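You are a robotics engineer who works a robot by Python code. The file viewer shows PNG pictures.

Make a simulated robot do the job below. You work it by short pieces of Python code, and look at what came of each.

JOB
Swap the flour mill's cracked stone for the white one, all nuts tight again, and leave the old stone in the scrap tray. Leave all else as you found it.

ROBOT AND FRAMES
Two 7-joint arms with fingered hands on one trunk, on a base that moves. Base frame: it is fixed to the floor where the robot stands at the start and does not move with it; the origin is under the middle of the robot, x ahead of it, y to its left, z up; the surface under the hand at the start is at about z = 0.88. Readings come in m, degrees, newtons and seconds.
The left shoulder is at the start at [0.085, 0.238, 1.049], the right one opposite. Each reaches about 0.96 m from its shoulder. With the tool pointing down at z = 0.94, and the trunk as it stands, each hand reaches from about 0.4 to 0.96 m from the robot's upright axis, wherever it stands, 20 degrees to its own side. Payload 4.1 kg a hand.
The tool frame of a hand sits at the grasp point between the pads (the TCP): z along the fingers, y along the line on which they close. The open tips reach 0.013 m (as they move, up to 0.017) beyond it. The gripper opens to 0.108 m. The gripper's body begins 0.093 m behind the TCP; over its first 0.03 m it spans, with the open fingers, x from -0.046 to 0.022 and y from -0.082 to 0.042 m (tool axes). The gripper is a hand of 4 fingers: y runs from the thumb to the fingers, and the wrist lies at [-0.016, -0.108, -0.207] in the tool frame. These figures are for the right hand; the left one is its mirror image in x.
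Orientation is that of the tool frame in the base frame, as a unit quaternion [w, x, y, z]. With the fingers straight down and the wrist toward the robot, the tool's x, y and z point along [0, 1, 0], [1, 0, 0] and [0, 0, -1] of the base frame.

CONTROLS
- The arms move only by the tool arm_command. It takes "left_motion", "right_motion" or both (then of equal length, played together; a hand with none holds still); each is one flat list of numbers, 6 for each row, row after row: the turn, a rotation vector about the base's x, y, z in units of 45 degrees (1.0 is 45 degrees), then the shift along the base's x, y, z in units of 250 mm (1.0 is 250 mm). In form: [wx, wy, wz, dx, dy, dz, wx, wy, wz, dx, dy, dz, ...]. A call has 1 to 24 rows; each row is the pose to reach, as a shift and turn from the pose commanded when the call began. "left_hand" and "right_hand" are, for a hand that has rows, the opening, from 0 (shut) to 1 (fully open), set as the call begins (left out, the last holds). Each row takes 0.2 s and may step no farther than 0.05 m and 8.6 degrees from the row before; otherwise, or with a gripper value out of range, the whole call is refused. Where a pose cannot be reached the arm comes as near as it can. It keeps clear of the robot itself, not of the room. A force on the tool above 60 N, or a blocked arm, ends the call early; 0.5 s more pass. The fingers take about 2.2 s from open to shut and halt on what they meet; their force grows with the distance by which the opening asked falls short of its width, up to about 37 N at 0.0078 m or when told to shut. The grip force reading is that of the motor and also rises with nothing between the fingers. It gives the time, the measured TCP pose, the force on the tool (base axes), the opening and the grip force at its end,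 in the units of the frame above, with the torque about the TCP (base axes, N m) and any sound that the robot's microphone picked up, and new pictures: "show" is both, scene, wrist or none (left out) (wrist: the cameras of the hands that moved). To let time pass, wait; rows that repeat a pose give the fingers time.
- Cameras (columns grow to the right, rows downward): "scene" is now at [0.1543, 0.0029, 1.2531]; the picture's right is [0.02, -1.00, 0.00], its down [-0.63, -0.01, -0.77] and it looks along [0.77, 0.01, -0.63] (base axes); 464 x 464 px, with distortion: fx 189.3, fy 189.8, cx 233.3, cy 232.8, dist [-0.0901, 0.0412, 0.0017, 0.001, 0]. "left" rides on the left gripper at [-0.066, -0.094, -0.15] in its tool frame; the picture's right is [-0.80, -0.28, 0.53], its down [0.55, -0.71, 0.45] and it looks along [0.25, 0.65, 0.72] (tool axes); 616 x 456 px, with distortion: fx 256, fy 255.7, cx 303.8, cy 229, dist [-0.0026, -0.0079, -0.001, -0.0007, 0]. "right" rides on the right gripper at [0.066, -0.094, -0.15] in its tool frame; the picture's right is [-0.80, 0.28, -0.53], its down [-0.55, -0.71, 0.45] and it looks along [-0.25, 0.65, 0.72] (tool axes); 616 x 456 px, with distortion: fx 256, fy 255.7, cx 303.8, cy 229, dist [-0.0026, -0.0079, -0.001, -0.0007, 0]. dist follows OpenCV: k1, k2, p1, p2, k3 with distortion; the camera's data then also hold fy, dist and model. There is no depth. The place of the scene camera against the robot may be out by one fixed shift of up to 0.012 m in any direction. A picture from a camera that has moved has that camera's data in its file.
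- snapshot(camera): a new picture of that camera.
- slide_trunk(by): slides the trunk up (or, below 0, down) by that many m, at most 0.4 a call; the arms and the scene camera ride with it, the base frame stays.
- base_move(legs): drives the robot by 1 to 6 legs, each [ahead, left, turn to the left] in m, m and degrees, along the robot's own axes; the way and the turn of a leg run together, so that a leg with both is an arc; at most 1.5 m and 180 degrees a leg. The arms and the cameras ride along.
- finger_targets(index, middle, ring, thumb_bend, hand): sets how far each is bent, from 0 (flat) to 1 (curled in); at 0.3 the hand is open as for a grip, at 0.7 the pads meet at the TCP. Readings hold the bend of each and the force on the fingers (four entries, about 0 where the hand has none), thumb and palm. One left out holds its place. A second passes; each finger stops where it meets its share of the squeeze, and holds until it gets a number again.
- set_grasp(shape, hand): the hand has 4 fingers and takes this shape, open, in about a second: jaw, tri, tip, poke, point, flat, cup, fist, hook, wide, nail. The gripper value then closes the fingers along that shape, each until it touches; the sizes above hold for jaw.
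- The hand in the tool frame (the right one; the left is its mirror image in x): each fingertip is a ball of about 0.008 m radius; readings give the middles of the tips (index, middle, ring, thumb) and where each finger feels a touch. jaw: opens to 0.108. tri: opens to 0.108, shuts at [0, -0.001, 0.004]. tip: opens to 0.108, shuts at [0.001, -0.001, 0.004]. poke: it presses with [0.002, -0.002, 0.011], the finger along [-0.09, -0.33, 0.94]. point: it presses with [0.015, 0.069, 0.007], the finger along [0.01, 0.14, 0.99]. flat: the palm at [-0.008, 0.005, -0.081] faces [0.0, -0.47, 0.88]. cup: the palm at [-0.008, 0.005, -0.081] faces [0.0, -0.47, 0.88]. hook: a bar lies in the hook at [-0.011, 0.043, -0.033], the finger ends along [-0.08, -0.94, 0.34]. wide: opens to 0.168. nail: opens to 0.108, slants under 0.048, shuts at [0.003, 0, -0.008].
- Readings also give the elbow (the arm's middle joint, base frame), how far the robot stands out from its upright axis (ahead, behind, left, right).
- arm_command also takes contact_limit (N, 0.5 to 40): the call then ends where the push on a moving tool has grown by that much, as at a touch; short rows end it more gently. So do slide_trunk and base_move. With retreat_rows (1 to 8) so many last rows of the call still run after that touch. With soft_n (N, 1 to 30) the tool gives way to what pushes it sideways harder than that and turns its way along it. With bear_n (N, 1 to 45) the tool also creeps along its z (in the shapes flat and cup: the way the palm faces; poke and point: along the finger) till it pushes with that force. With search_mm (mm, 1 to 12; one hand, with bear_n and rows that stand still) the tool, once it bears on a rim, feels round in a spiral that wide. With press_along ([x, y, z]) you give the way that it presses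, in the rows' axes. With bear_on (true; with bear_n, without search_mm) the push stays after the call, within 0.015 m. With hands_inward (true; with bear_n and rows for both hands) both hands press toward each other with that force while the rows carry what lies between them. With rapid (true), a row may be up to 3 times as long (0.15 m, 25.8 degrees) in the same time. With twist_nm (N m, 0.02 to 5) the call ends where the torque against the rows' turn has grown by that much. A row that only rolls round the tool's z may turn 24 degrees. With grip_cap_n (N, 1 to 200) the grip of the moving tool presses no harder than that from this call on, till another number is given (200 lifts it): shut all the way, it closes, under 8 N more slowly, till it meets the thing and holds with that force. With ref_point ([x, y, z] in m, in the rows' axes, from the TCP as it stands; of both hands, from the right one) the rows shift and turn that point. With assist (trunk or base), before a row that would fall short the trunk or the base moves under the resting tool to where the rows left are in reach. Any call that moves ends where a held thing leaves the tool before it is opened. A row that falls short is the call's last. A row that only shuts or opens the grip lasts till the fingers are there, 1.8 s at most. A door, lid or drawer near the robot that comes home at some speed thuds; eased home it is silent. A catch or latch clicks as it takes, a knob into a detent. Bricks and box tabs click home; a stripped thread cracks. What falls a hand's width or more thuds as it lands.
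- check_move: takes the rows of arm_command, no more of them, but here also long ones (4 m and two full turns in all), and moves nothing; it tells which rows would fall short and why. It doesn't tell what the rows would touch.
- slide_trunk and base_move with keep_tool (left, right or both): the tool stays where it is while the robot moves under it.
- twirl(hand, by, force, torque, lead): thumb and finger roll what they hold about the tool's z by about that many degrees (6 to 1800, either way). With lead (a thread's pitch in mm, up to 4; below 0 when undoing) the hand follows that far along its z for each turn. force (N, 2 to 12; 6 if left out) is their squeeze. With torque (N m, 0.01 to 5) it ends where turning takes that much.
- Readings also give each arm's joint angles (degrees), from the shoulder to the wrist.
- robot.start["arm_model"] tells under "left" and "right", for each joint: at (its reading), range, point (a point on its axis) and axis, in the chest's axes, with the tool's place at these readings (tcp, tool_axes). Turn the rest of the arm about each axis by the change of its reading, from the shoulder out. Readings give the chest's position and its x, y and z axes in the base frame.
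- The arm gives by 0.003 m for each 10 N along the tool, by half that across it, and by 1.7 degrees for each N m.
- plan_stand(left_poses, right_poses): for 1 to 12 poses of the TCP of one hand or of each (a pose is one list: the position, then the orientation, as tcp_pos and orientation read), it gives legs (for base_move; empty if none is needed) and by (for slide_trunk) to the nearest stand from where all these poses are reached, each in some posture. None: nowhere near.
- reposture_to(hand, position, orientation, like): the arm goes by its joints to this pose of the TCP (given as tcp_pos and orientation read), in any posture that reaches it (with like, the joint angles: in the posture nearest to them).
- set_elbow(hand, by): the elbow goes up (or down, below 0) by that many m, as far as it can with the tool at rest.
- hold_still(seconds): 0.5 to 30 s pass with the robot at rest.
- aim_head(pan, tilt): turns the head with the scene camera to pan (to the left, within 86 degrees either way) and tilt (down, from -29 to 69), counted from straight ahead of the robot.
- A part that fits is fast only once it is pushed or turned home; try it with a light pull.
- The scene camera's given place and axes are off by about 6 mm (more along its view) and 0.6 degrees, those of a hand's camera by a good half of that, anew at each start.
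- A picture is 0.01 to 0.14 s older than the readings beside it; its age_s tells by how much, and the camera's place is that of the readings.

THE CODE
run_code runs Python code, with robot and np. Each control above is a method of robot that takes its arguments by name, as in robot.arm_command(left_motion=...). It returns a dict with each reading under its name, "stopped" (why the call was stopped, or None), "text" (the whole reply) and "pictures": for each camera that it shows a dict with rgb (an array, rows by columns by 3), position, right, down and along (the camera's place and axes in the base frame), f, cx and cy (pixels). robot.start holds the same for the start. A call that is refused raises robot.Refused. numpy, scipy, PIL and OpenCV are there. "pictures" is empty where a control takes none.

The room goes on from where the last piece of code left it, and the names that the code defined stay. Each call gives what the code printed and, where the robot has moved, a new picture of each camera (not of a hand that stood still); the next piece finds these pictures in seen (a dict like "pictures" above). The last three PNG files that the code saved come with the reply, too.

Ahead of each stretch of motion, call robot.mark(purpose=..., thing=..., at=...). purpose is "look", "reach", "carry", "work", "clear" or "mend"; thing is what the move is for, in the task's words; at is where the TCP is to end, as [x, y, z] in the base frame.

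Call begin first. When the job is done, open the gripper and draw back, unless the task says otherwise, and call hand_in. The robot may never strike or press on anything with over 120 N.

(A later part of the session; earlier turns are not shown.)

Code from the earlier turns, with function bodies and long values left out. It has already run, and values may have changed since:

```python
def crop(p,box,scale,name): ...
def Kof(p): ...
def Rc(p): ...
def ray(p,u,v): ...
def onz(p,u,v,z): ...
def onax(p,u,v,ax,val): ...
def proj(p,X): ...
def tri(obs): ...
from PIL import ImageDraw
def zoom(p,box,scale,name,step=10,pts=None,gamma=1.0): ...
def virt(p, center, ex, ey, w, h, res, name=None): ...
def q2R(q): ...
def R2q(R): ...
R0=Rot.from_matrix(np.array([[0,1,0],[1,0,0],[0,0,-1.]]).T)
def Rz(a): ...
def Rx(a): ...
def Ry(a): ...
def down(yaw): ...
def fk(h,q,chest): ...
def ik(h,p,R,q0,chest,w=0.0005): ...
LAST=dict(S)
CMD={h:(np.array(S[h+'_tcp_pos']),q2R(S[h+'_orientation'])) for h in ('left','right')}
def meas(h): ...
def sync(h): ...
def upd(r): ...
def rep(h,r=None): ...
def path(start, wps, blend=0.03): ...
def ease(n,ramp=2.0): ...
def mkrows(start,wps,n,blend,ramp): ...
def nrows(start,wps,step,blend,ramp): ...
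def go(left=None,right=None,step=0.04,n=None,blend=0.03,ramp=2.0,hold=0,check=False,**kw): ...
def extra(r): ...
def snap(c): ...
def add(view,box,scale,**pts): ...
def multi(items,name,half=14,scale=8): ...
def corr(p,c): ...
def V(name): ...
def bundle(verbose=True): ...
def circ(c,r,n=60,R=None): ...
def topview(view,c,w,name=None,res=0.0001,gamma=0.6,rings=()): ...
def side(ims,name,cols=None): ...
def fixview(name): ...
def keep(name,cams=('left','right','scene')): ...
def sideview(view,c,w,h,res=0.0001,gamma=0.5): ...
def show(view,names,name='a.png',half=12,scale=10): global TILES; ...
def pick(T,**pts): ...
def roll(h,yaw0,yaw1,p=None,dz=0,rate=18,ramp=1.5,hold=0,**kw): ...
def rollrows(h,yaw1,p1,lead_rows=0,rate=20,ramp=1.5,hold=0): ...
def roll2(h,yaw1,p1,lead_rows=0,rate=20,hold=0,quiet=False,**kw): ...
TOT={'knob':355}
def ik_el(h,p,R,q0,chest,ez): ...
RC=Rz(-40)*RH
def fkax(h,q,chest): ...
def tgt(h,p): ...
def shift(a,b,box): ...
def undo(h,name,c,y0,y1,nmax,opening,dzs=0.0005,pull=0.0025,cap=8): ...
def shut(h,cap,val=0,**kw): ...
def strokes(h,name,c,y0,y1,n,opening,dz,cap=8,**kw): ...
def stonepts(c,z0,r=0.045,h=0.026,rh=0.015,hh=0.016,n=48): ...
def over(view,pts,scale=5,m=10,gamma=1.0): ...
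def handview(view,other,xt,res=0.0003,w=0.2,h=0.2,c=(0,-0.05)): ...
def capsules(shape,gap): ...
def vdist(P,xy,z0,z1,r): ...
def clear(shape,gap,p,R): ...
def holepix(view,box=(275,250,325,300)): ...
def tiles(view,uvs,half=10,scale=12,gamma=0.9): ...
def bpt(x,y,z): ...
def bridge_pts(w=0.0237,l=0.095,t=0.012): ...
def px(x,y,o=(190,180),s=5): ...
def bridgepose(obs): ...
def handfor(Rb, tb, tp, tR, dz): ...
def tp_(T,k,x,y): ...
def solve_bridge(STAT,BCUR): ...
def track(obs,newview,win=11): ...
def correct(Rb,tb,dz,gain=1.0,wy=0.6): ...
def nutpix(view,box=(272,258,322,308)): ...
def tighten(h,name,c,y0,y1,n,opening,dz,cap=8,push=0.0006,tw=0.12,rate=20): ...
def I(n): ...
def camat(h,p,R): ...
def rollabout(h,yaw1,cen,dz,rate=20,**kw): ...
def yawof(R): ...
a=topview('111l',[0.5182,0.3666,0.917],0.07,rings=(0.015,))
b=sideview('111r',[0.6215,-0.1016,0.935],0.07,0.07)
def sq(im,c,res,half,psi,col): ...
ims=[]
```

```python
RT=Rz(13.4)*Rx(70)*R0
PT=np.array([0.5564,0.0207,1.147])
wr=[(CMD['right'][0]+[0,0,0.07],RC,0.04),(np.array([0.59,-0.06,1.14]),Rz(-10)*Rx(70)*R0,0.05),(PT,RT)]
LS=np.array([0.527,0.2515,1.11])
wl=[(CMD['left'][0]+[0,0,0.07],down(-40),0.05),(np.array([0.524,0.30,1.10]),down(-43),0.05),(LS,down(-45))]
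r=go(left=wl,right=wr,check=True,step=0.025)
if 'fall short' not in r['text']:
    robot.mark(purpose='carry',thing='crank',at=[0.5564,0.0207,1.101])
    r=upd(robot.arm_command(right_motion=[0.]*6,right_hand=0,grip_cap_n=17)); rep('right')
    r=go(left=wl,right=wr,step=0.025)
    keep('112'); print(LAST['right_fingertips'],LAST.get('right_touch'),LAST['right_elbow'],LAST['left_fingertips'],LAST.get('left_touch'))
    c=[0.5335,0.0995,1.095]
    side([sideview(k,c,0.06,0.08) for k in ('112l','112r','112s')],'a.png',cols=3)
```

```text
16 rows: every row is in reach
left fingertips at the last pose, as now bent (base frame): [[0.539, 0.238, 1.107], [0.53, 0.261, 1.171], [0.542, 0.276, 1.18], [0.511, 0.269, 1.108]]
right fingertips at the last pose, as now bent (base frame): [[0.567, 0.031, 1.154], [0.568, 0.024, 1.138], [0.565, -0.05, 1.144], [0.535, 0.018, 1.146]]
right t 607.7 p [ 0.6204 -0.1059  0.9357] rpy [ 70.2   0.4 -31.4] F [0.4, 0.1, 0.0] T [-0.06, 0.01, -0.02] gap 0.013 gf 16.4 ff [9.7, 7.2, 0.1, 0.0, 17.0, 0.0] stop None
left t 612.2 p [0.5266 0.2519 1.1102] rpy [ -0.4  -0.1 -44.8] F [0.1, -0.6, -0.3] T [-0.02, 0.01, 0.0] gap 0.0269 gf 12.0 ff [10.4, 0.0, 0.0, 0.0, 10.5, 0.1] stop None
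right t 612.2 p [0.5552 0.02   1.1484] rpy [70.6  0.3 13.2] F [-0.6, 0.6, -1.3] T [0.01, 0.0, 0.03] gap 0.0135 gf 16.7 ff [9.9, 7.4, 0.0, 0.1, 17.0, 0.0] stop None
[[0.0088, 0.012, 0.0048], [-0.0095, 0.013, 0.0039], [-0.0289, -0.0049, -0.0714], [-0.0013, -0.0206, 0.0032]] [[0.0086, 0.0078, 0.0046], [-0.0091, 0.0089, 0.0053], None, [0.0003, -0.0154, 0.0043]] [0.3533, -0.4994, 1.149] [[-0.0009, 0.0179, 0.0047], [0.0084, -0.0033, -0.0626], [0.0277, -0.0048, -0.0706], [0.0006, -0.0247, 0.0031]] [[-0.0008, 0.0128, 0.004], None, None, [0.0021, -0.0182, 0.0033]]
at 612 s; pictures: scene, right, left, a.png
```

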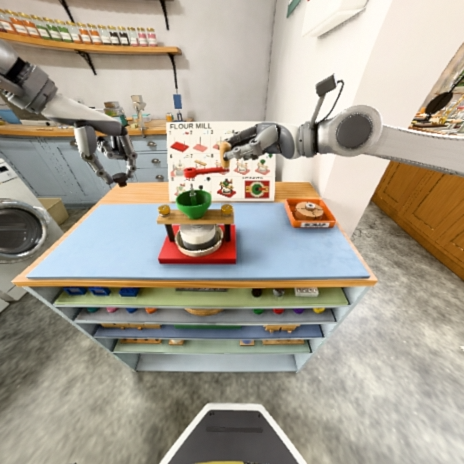

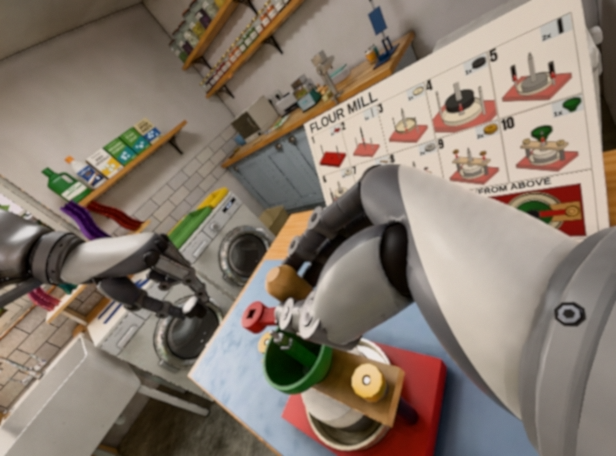

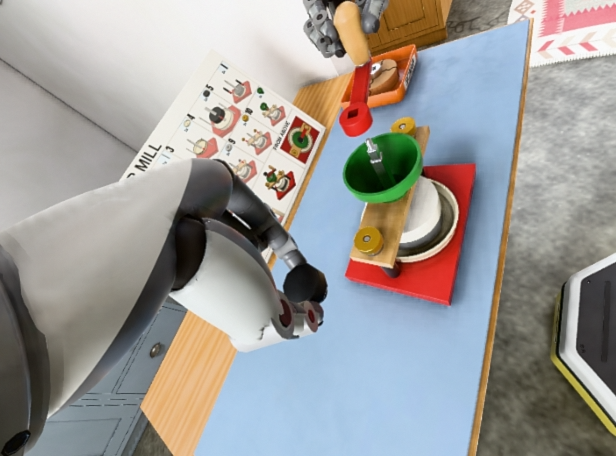

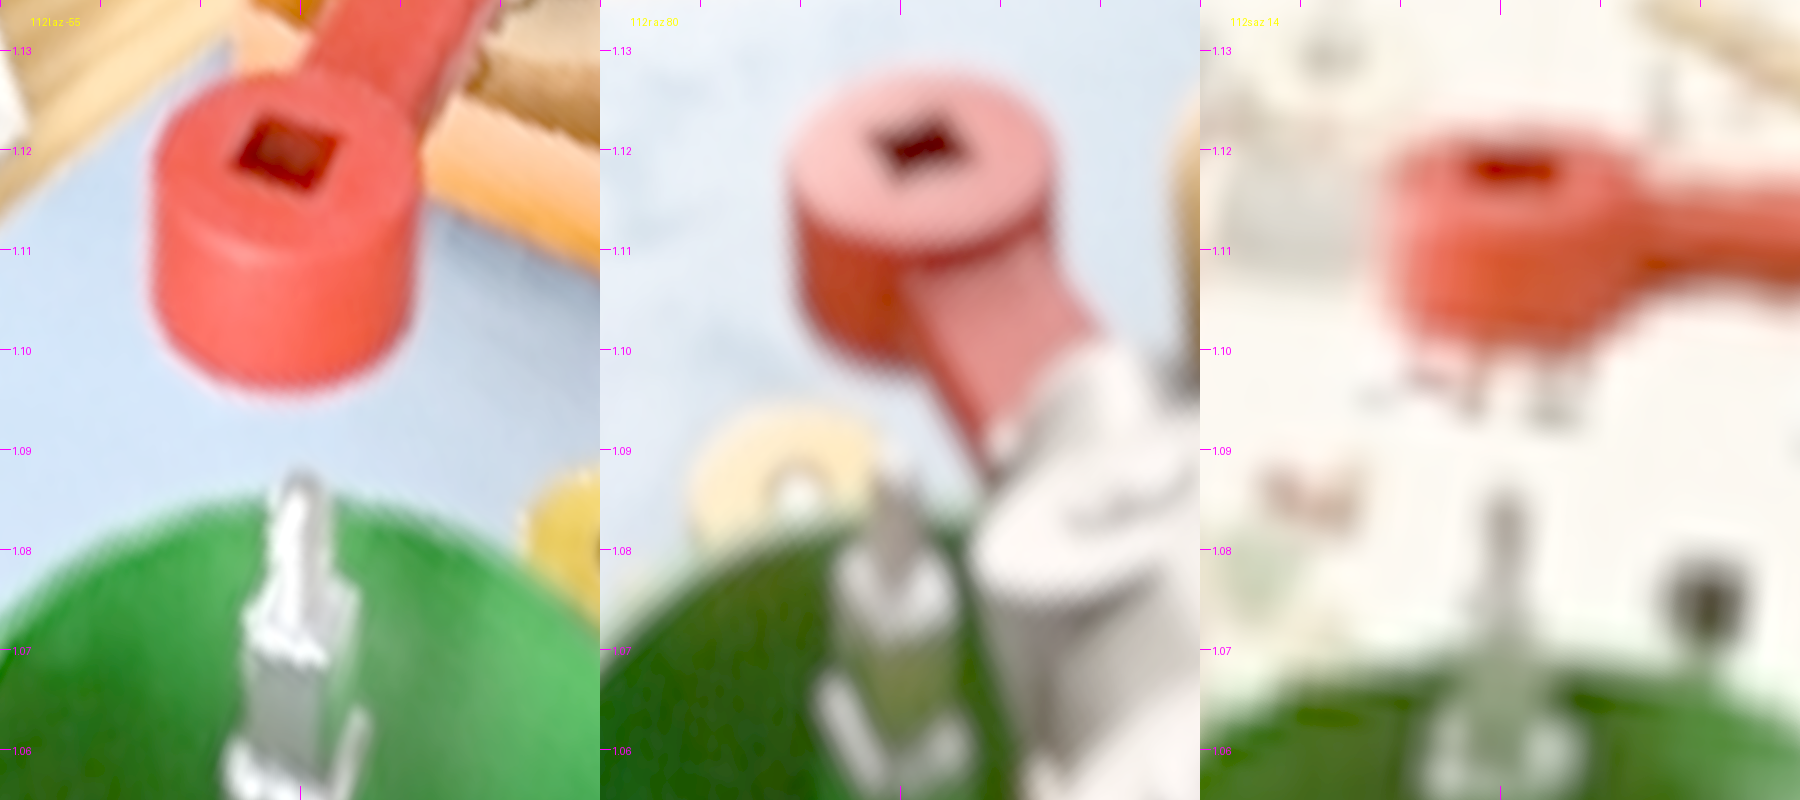

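```python
ims=[topview('112l',[0.5358,0.099,1.1197],0.04,res=0.00008,gamma=0.8),topview('112r',[0.5358,0.099,1.1197],0.04,res=0.00008,gamma=0.8),topview('112l',[0.5335,0.0995,1.073],0.04,res=0.00008,gamma=1.3),topview('112l',[0.5335,0.0995,1.058],0.04,res=0.00008,gamma=1.3),topview('112r',[0.5335,0.0995,1.073],0.04,res=0.00008,gamma=1),topview('112r',[0.5335,0.0995,1.058],0.04,res=0.00008,gamma=1)]
side(ims,'a.png',cols=3)
side([nutpix('111r',(225,255,315,345)).resize((720,720)),nutpix('112r',(225,255,315,345)).resize((720,720))],'b.png')
```

```text
at 612 s; pictures: a.png, t.png, b.png
```

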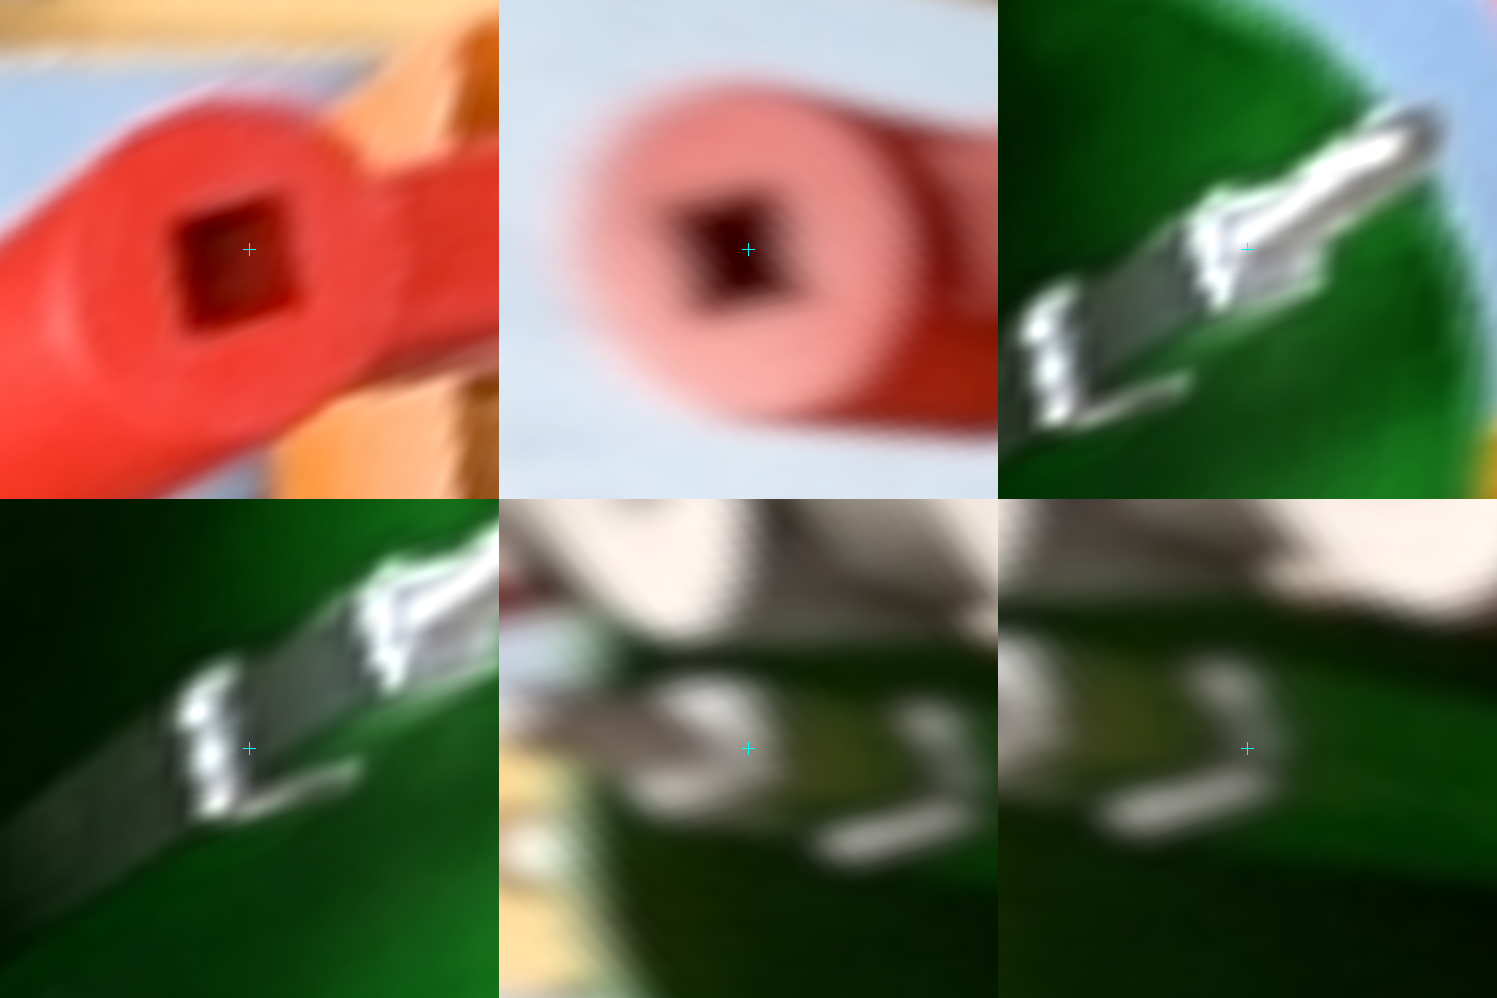

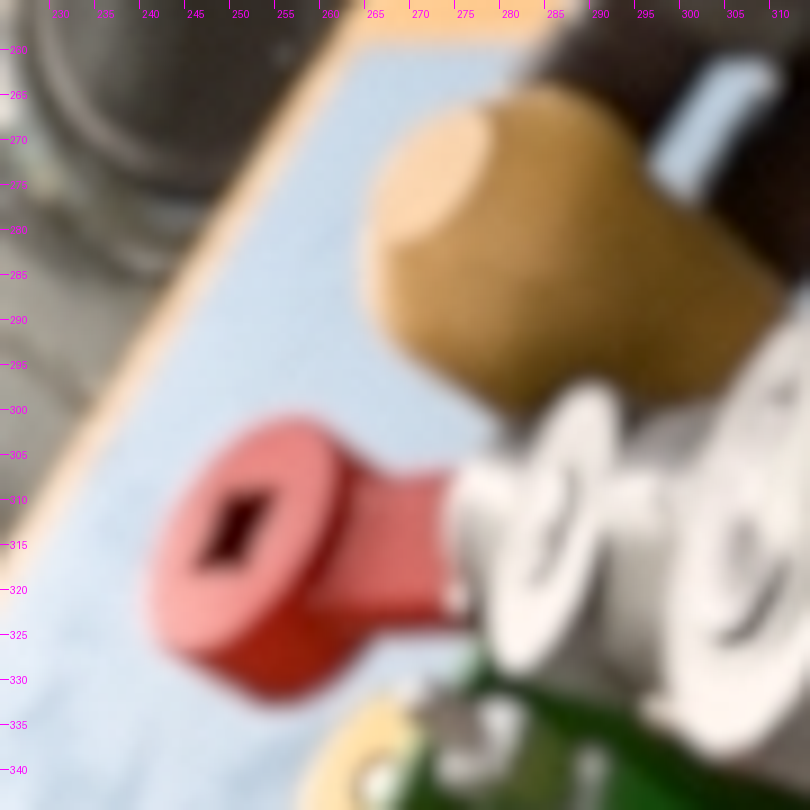

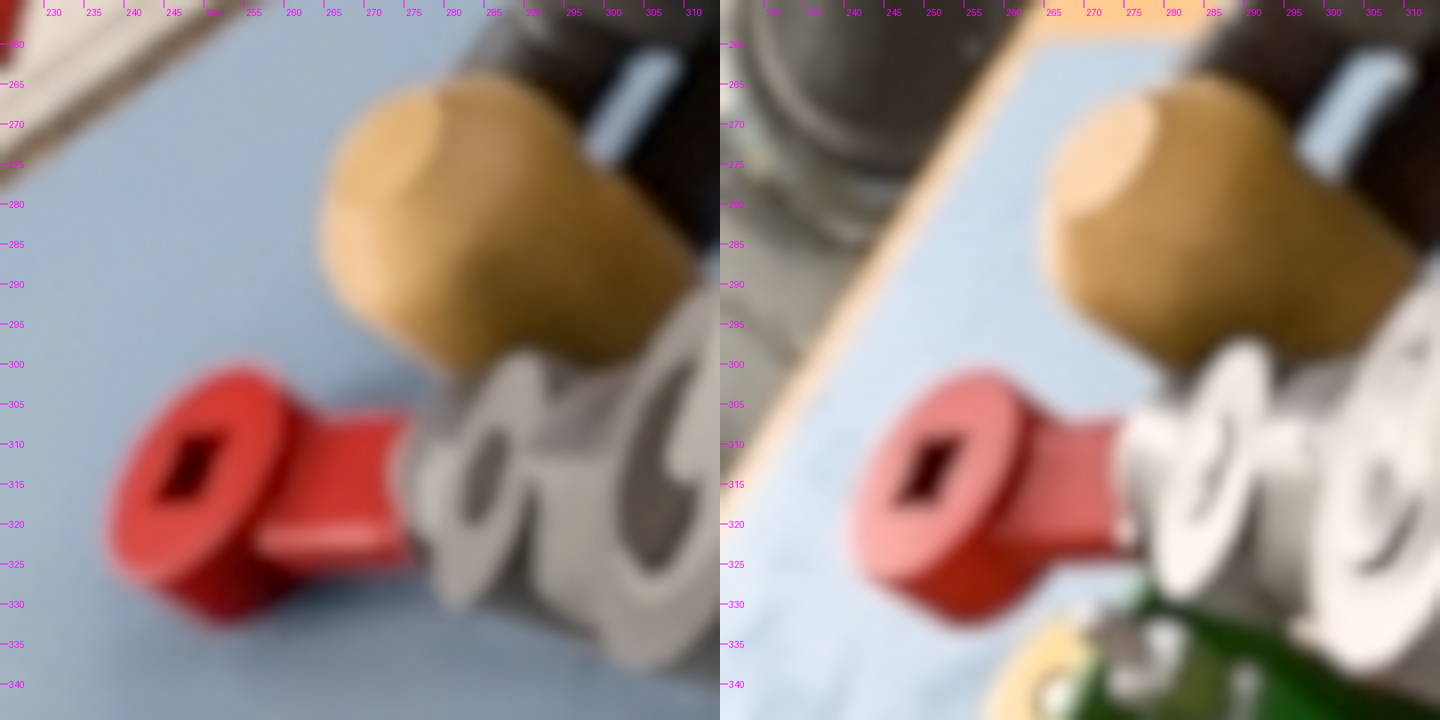

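```python
RN=Rz(14)*Rx(71)*R0
hub=np.array([0.5358,0.099,1.112]); pc=CMD['right'][0]
def posefor(hubt): return np.array(hubt)-(RN*RT.inv()).apply(hub-pc)
p1=posefor([0.5335,0.0995,1.106]); p2=posefor([0.5335,0.0995,1.087]); print(p1,p2)
r=go(right=[(p1,RN,0.003),(p2,RN)],step=0.005,contact_limit=2.2); extra(r)
keep('113')
c=[0.5335,0.0995,1.08]
side([sideview(k,c,0.06,0.06) for k in ('113l','113r','113s')],'a.png',cols=3)
```

```text
[0.5551 0.0208 1.1396] [0.5551 0.0208 1.1206]
right t 614.3 p [0.5535 0.02   1.1209] rpy [71.3  0.4 13.6] F [1.2, 0.2, -0.9] T [-0.04, -0.01, 0.0] gap 0.0131 gf 17.2 ff [9.4, 7.1, 0.0, 0.0, 16.5, 0.1] stop None
right joints allow a turn about the tool's z of: [360.0, -40.0]
at 614 s; pictures: scene, right, a.png
```

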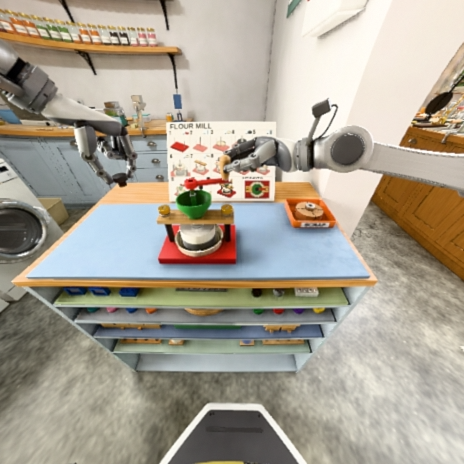

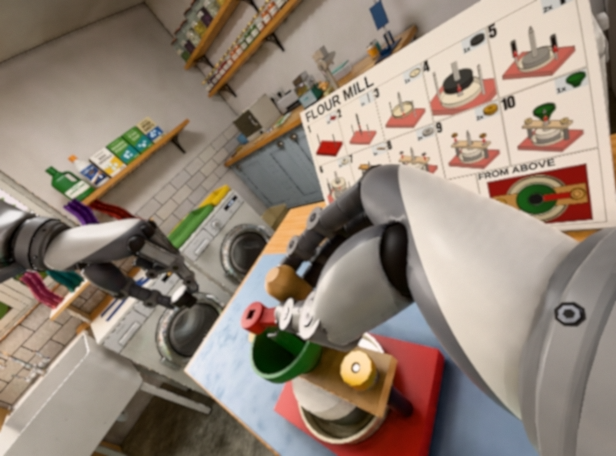

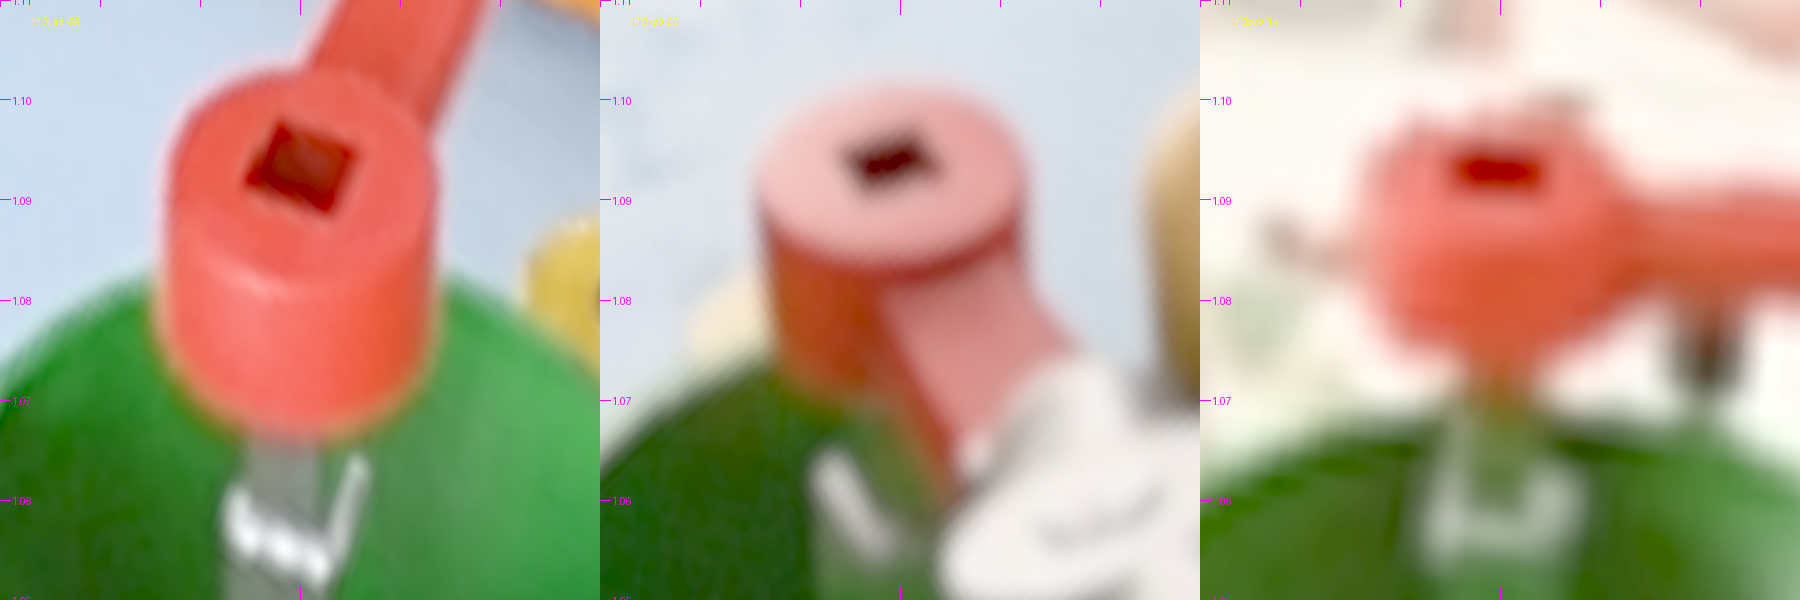

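```python
p=CMD['right'][0]+[0.0004,-0.0005,0]
r=go(right=[(p+[0,0,-0.002],RN,0.001),(p+[0,0,-0.0225],RN)],step=0.003,contact_limit=2.2); extra(r)
keep('114')
c=[0.5335,0.0995,1.07]
side([sideview(k,c,0.06,0.06) for k in ('114l','114r','114s','20l','20r','20s')],'a.png',cols=3)
```

```text
right t 616.8 p [0.5557 0.0199 1.0996] rpy [71.3  0.4 13.6] F [-0.4, -0.4, -0.5] T [-0.02, 0.0, 0.0] gap 0.0139 gf 17.2 ff [9.9, 6.9, 0.1, 0.0, 16.9, 0.1] stop None
right joints allow a turn about the tool's z of: [360.0, -40.0]
at 617 s; pictures: scene, right, a.png
```

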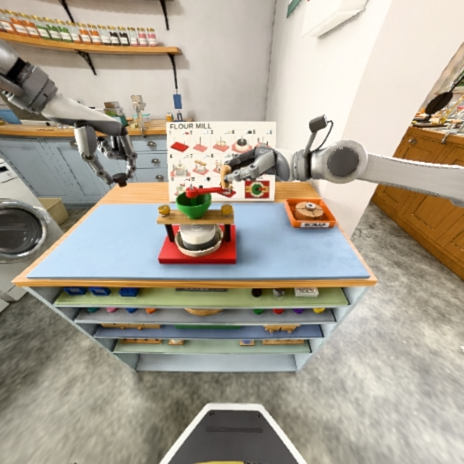

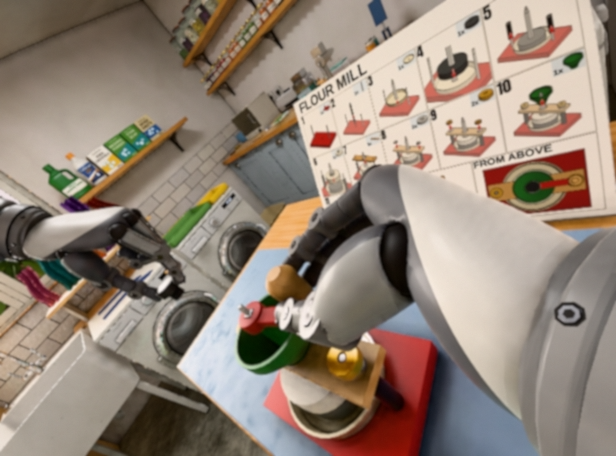

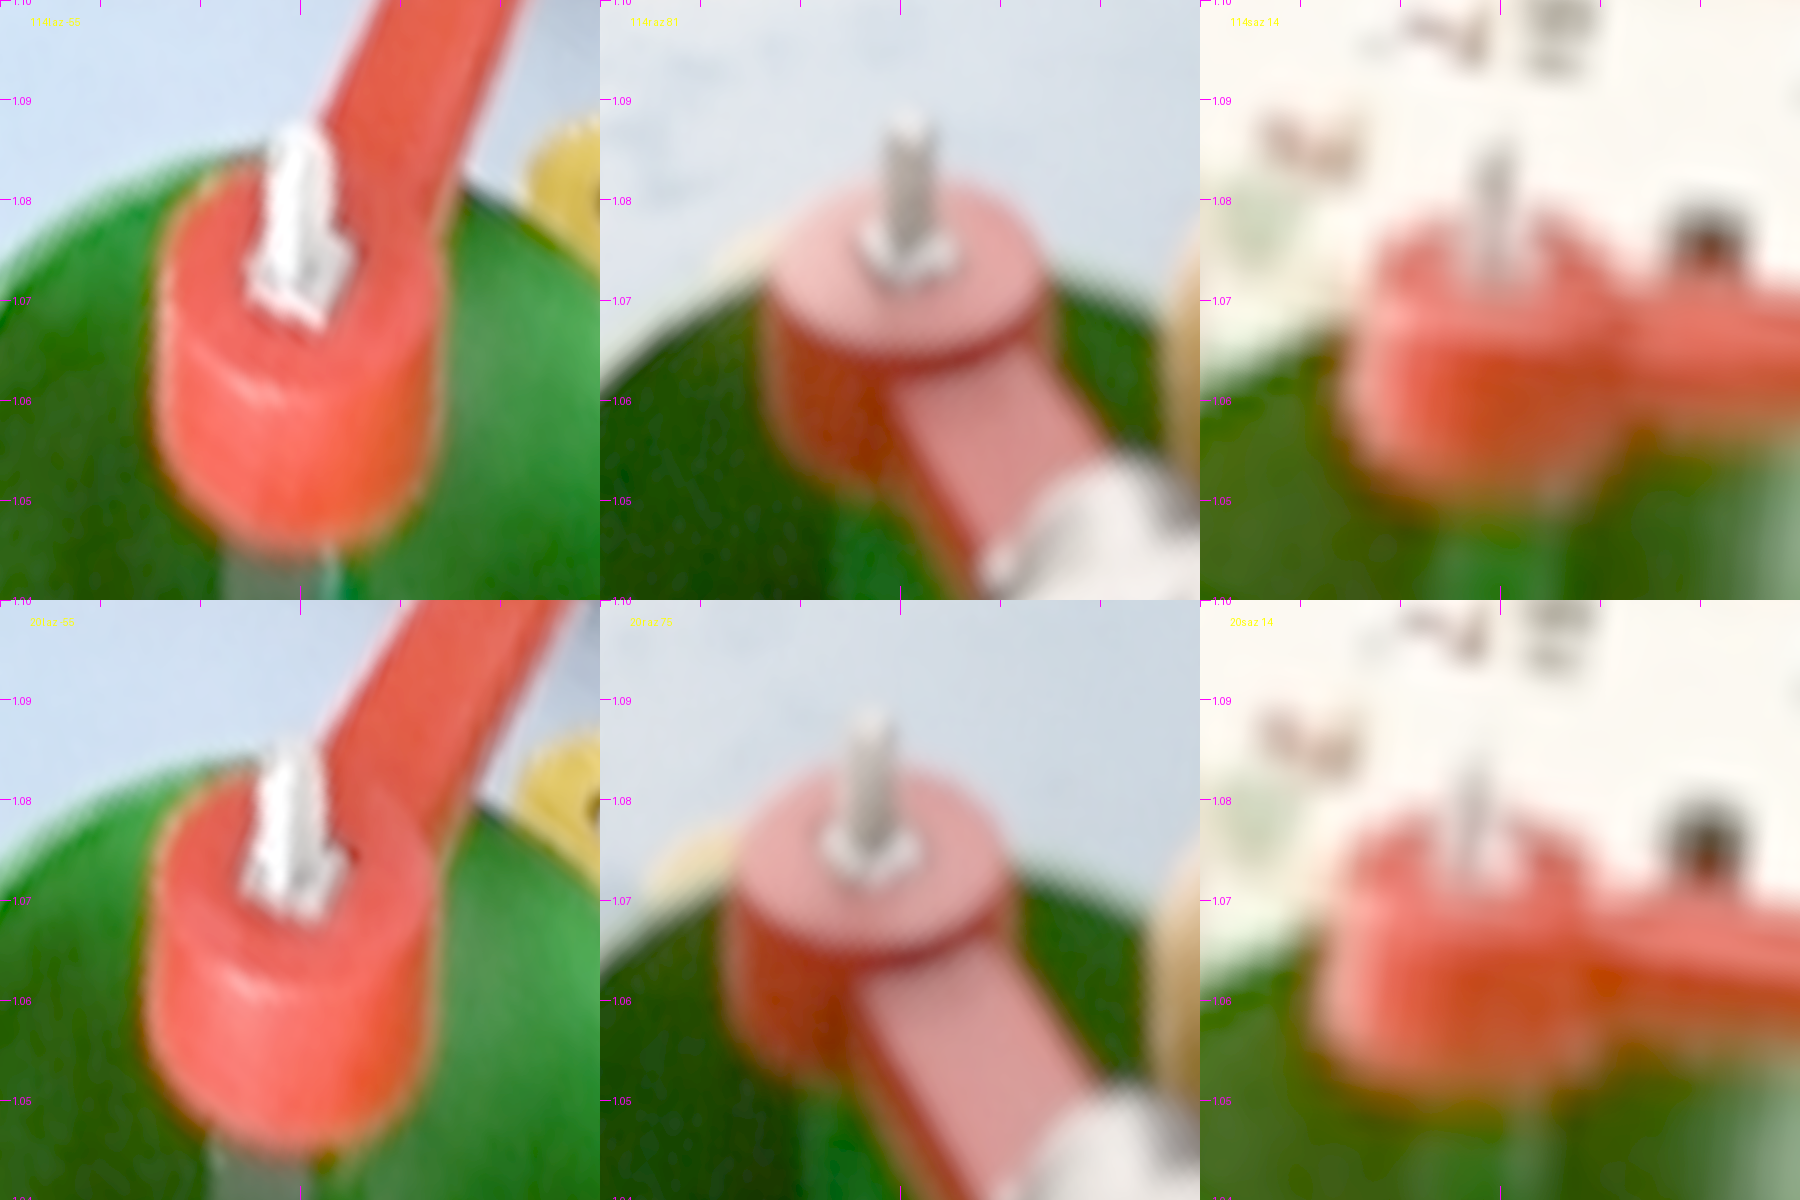

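```python
PK=np.array([0.536,0.1002,1.122])
wl=[(np.array([0.533,0.16,1.14]),down(-10),0.04),(PK+[0,0.004,0.012],down(12),0.01),(PK,down(15))]
r=go(left=wl,check=True,step=0.03)
if 'fall short' not in r['text']:
    robot.mark(purpose='carry',thing='knob',at=[0.536,0.1002,1.102])
    r=go(left=wl,step=0.03); rep('right')
    keep('115'); print(LAST['left_fingertips'],LAST.get('left_touch'))
    c=[0.5335,0.0995,1.10]
    side([sideview(k,c,0.06,0.07) for k in ('115l','115r','115s')],'a.png',cols=3)
```

```text
14 rows: every row is in reach
left fingertips at the last pose, as now bent (base frame): [[0.554, 0.104, 1.119], [0.53, 0.108, 1.186], [0.524, 0.125, 1.194], [0.512, 0.095, 1.12]]
left t 620.1 p [0.5357 0.0994 1.1209] rpy [-0.1 -0.4 15.3] F [-0.5, 0.3, -0.3] T [-0.02, 0.0, 0.02] gap 0.0277 gf 12.1 ff [10.5, 0.0, 0.1, 0.1, 10.7, 0.1] stop None
right t 620.1 p [0.5543 0.0186 1.0993] rpy [71.5  0.4 13.6] F [0.3, 0.4, -1.7] T [-0.01, -0.05, -0.02] gap 0.0143 gf 17.1 ff [9.4, 7.3, 0.1, 0.0, 16.6, 0.1] stop None
[[-0.0009, 0.0179, 0.0047], [0.0084, -0.0033, -0.0626], [0.0277, -0.0048, -0.0706], [0.0006, -0.0247, 0.0031]] [[-0.0016, 0.0129, 0.0043], None, None, [0.0018, -0.0177, 0.0029]]
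at 620 s; pictures: scene, left, a.png
```

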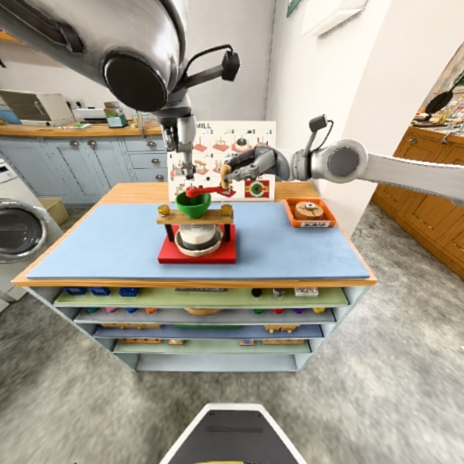

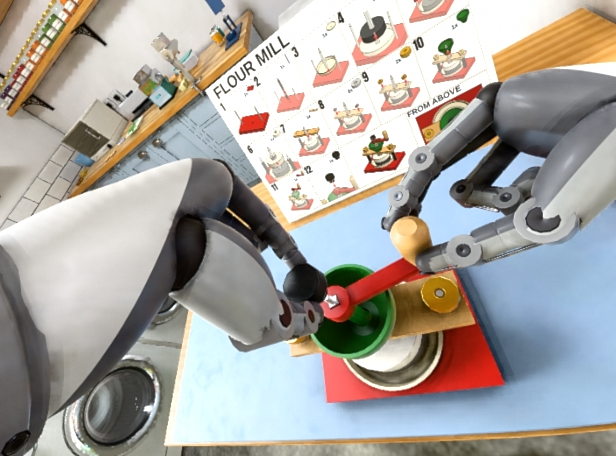

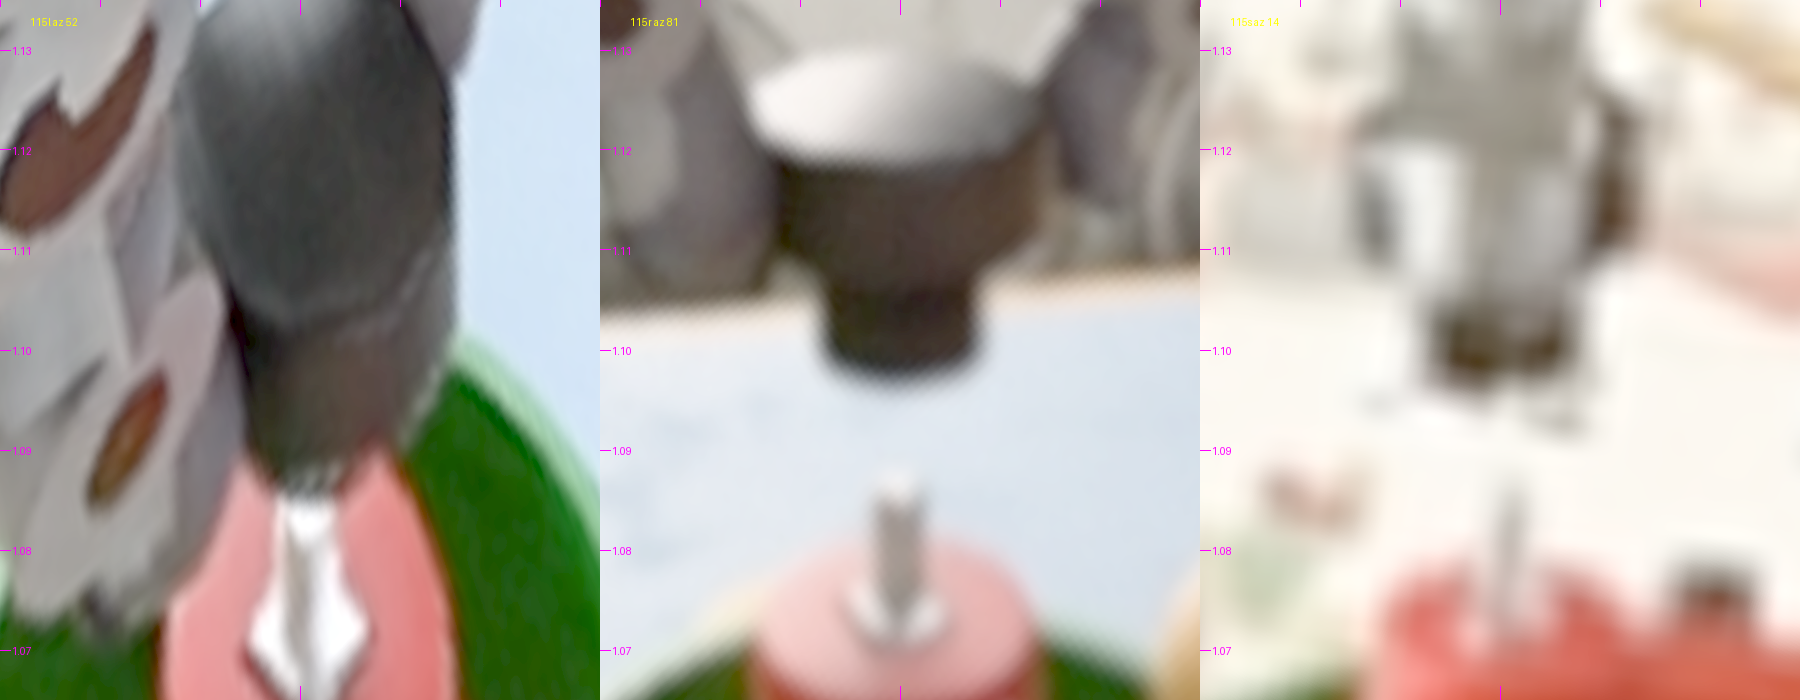

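```python
p=CMD['left'][0]+[-0.0003,-0.0007,0]
r=go(left=[(p+[0,0,-0.004],down(15),0.001),(np.r_[p[:2],1.1012],down(15))],step=0.004,contact_limit=2.8); extra(r); rep('right')
keep('116'); print(LAST['left_fingertips'],LAST.get('left_touch'))
c=[0.5335,0.0995,1.09]
side([sideview(k,c,0.06,0.07) for k in ('116l','116r','116s')],'a.png',cols=3)
```

```text
left t 623.0 p [0.5362 0.0975 1.1007] rpy [-0.  -0.3 15.1] F [-0.6, -0.1, -0.2] T [0.03, 0.0, -0.02] gap 0.0279 gf 11.9 ff [10.5, 0.2, 0.0, 0.0, 10.6, 0.1] stop None
left joints allow a turn about the tool's z of: [250.0, -120.0]
right t 623.0 p [0.5544 0.0184 1.0992] rpy [71.5  0.4 13.6] F [-0.6, -1.0, -1.2] T [-0.03, 0.02, -0.03] gap 0.014 gf 16.8 ff [9.3, 7.1, 0.0, 0.1, 16.2, 0.0] stop None
[[-0.0009, 0.0179, 0.0047], [0.0084, -0.0033, -0.0626], [0.0277, -0.0048, -0.0706], [0.0006, -0.0247, 0.0031]] [[-0.0008, 0.0126, 0.0035], None, None, [0.0013, -0.0179, 0.0033]]
at 623 s; pictures: scene, left, a.png
```

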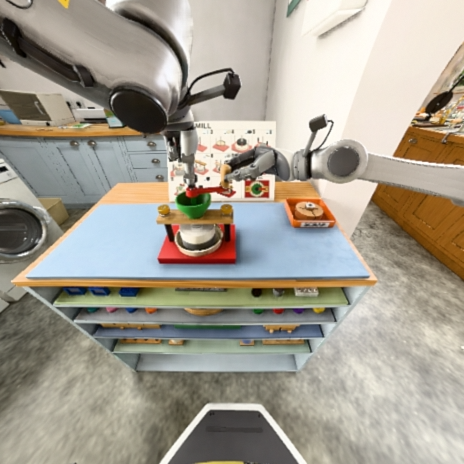

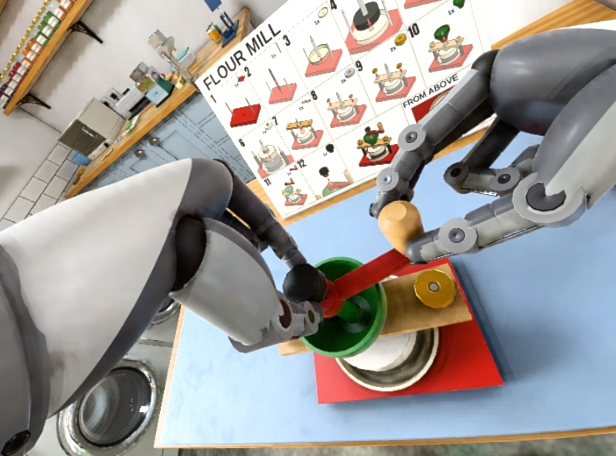

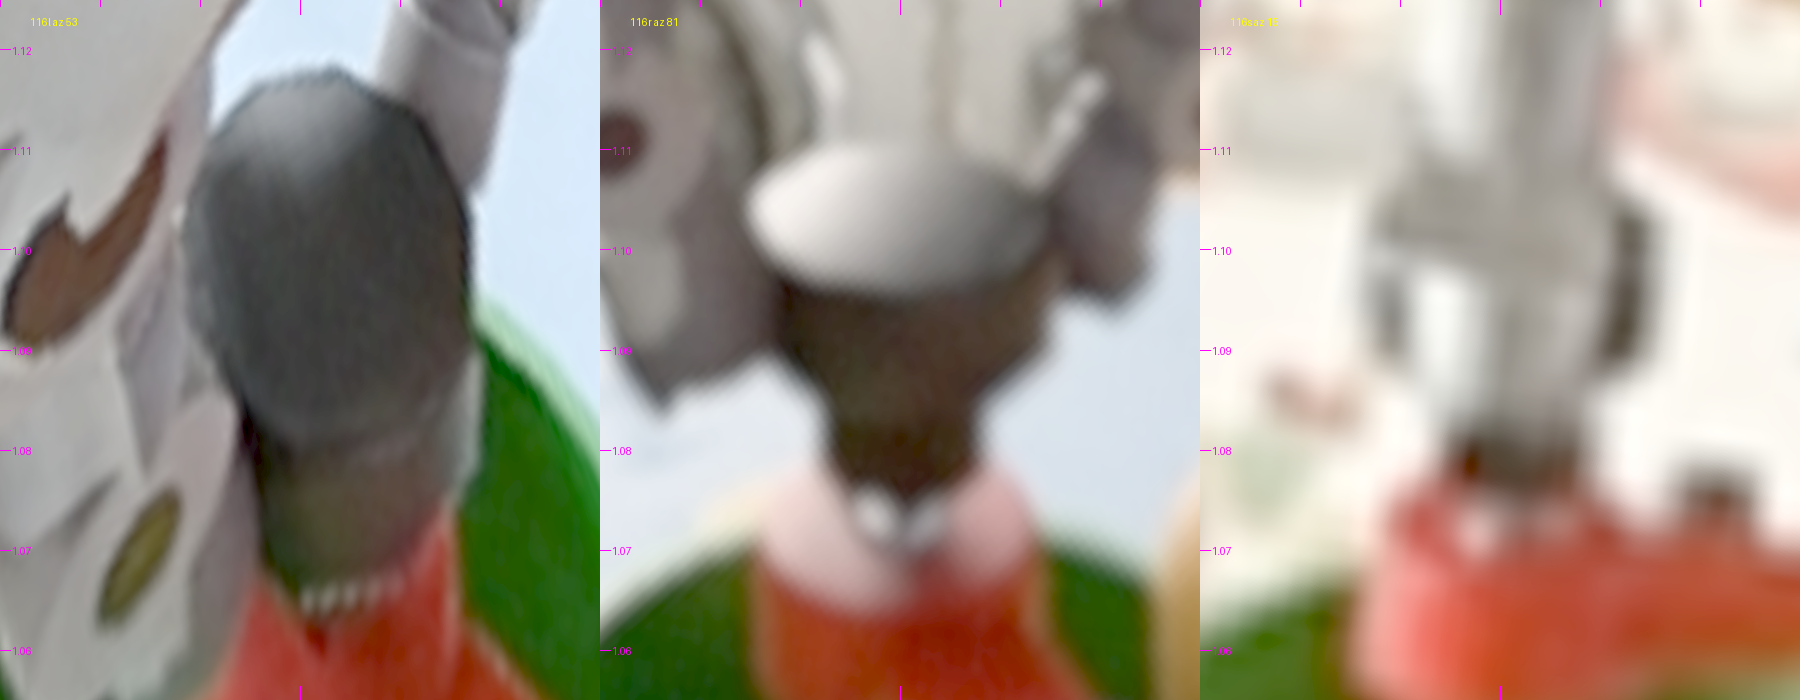

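```python
r=go(left=[(CMD['left'][0]+[0,0.0005,-0.0018],down(15))],n=2,ramp=1.0,contact_limit=2.2); extra(r)
robot.mark(purpose='work',thing='knob',at=[0.534,0.099,1.0965])
tp,tR=meas('left'); o=tR.apply([0.0003,-0.0022,0]); cen=CMD['left'][0]+o; print(CMD['left'][0],cen)
TOT['tK']=0
r=rollabout('left',-130,cen,-0.0008,twist_nm=0.12); extra(r); rep('right'); TOT['tK']-=145
keep('117'); print(LAST['left_fingertips'],LAST.get('left_touch'))
c=[0.5335,0.0995,1.09]
side([sideview(k,c,0.06,0.07) for k in ('117l','117r','117s')],'a.png',cols=3)
```

```text
left t 623.9 p [0.5359 0.0998 1.1011] rpy [-0.1 -0.4 15.1] F [-0.4, 0.1, -0.4] T [-0.01, 0.0, -0.02] gap 0.0277 gf 11.8 ff [10.4, 0.1, 0.0, 0.0, 10.6, 0.1] stop None
left joints allow a turn about the tool's z of: [250.0, -120.0]
[0.5357 0.1    1.0994] [0.5335 0.0997 1.0994]
left t 626.2 p [0.5331 0.0979 1.1006] rpy [   0.    -0.5 -129.8] F [1.3, -2.4, 1.5] T [0.0, 0.02, -0.02] gap 0.0263 gf 12.7 ff [11.0, 0.0, 0.0, 0.1, 10.0, 0.0] stop None
left joints allow a turn about the tool's z of: [100.0, -260.0]
right t 626.2 p [0.554  0.0188 1.0992] rpy [71.5  0.4 13.6] F [-0.7, 2.6, -1.7] T [0.01, -0.02, 0.0] gap 0.0135 gf 17.8 ff [9.0, 6.6, 0.1, 0.0, 15.4, 0.0] stop None
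[[-0.0016, 0.018, 0.0037], [0.0084, -0.0033, -0.0626], [0.0277, -0.0048, -0.0706], [0.0009, -0.0222, 0.0029]] [[-0.0015, 0.0136, 0.0046], None, None, [0.0009, -0.0164, 0.0028]]
at 626 s; pictures: scene, left, a.png
```

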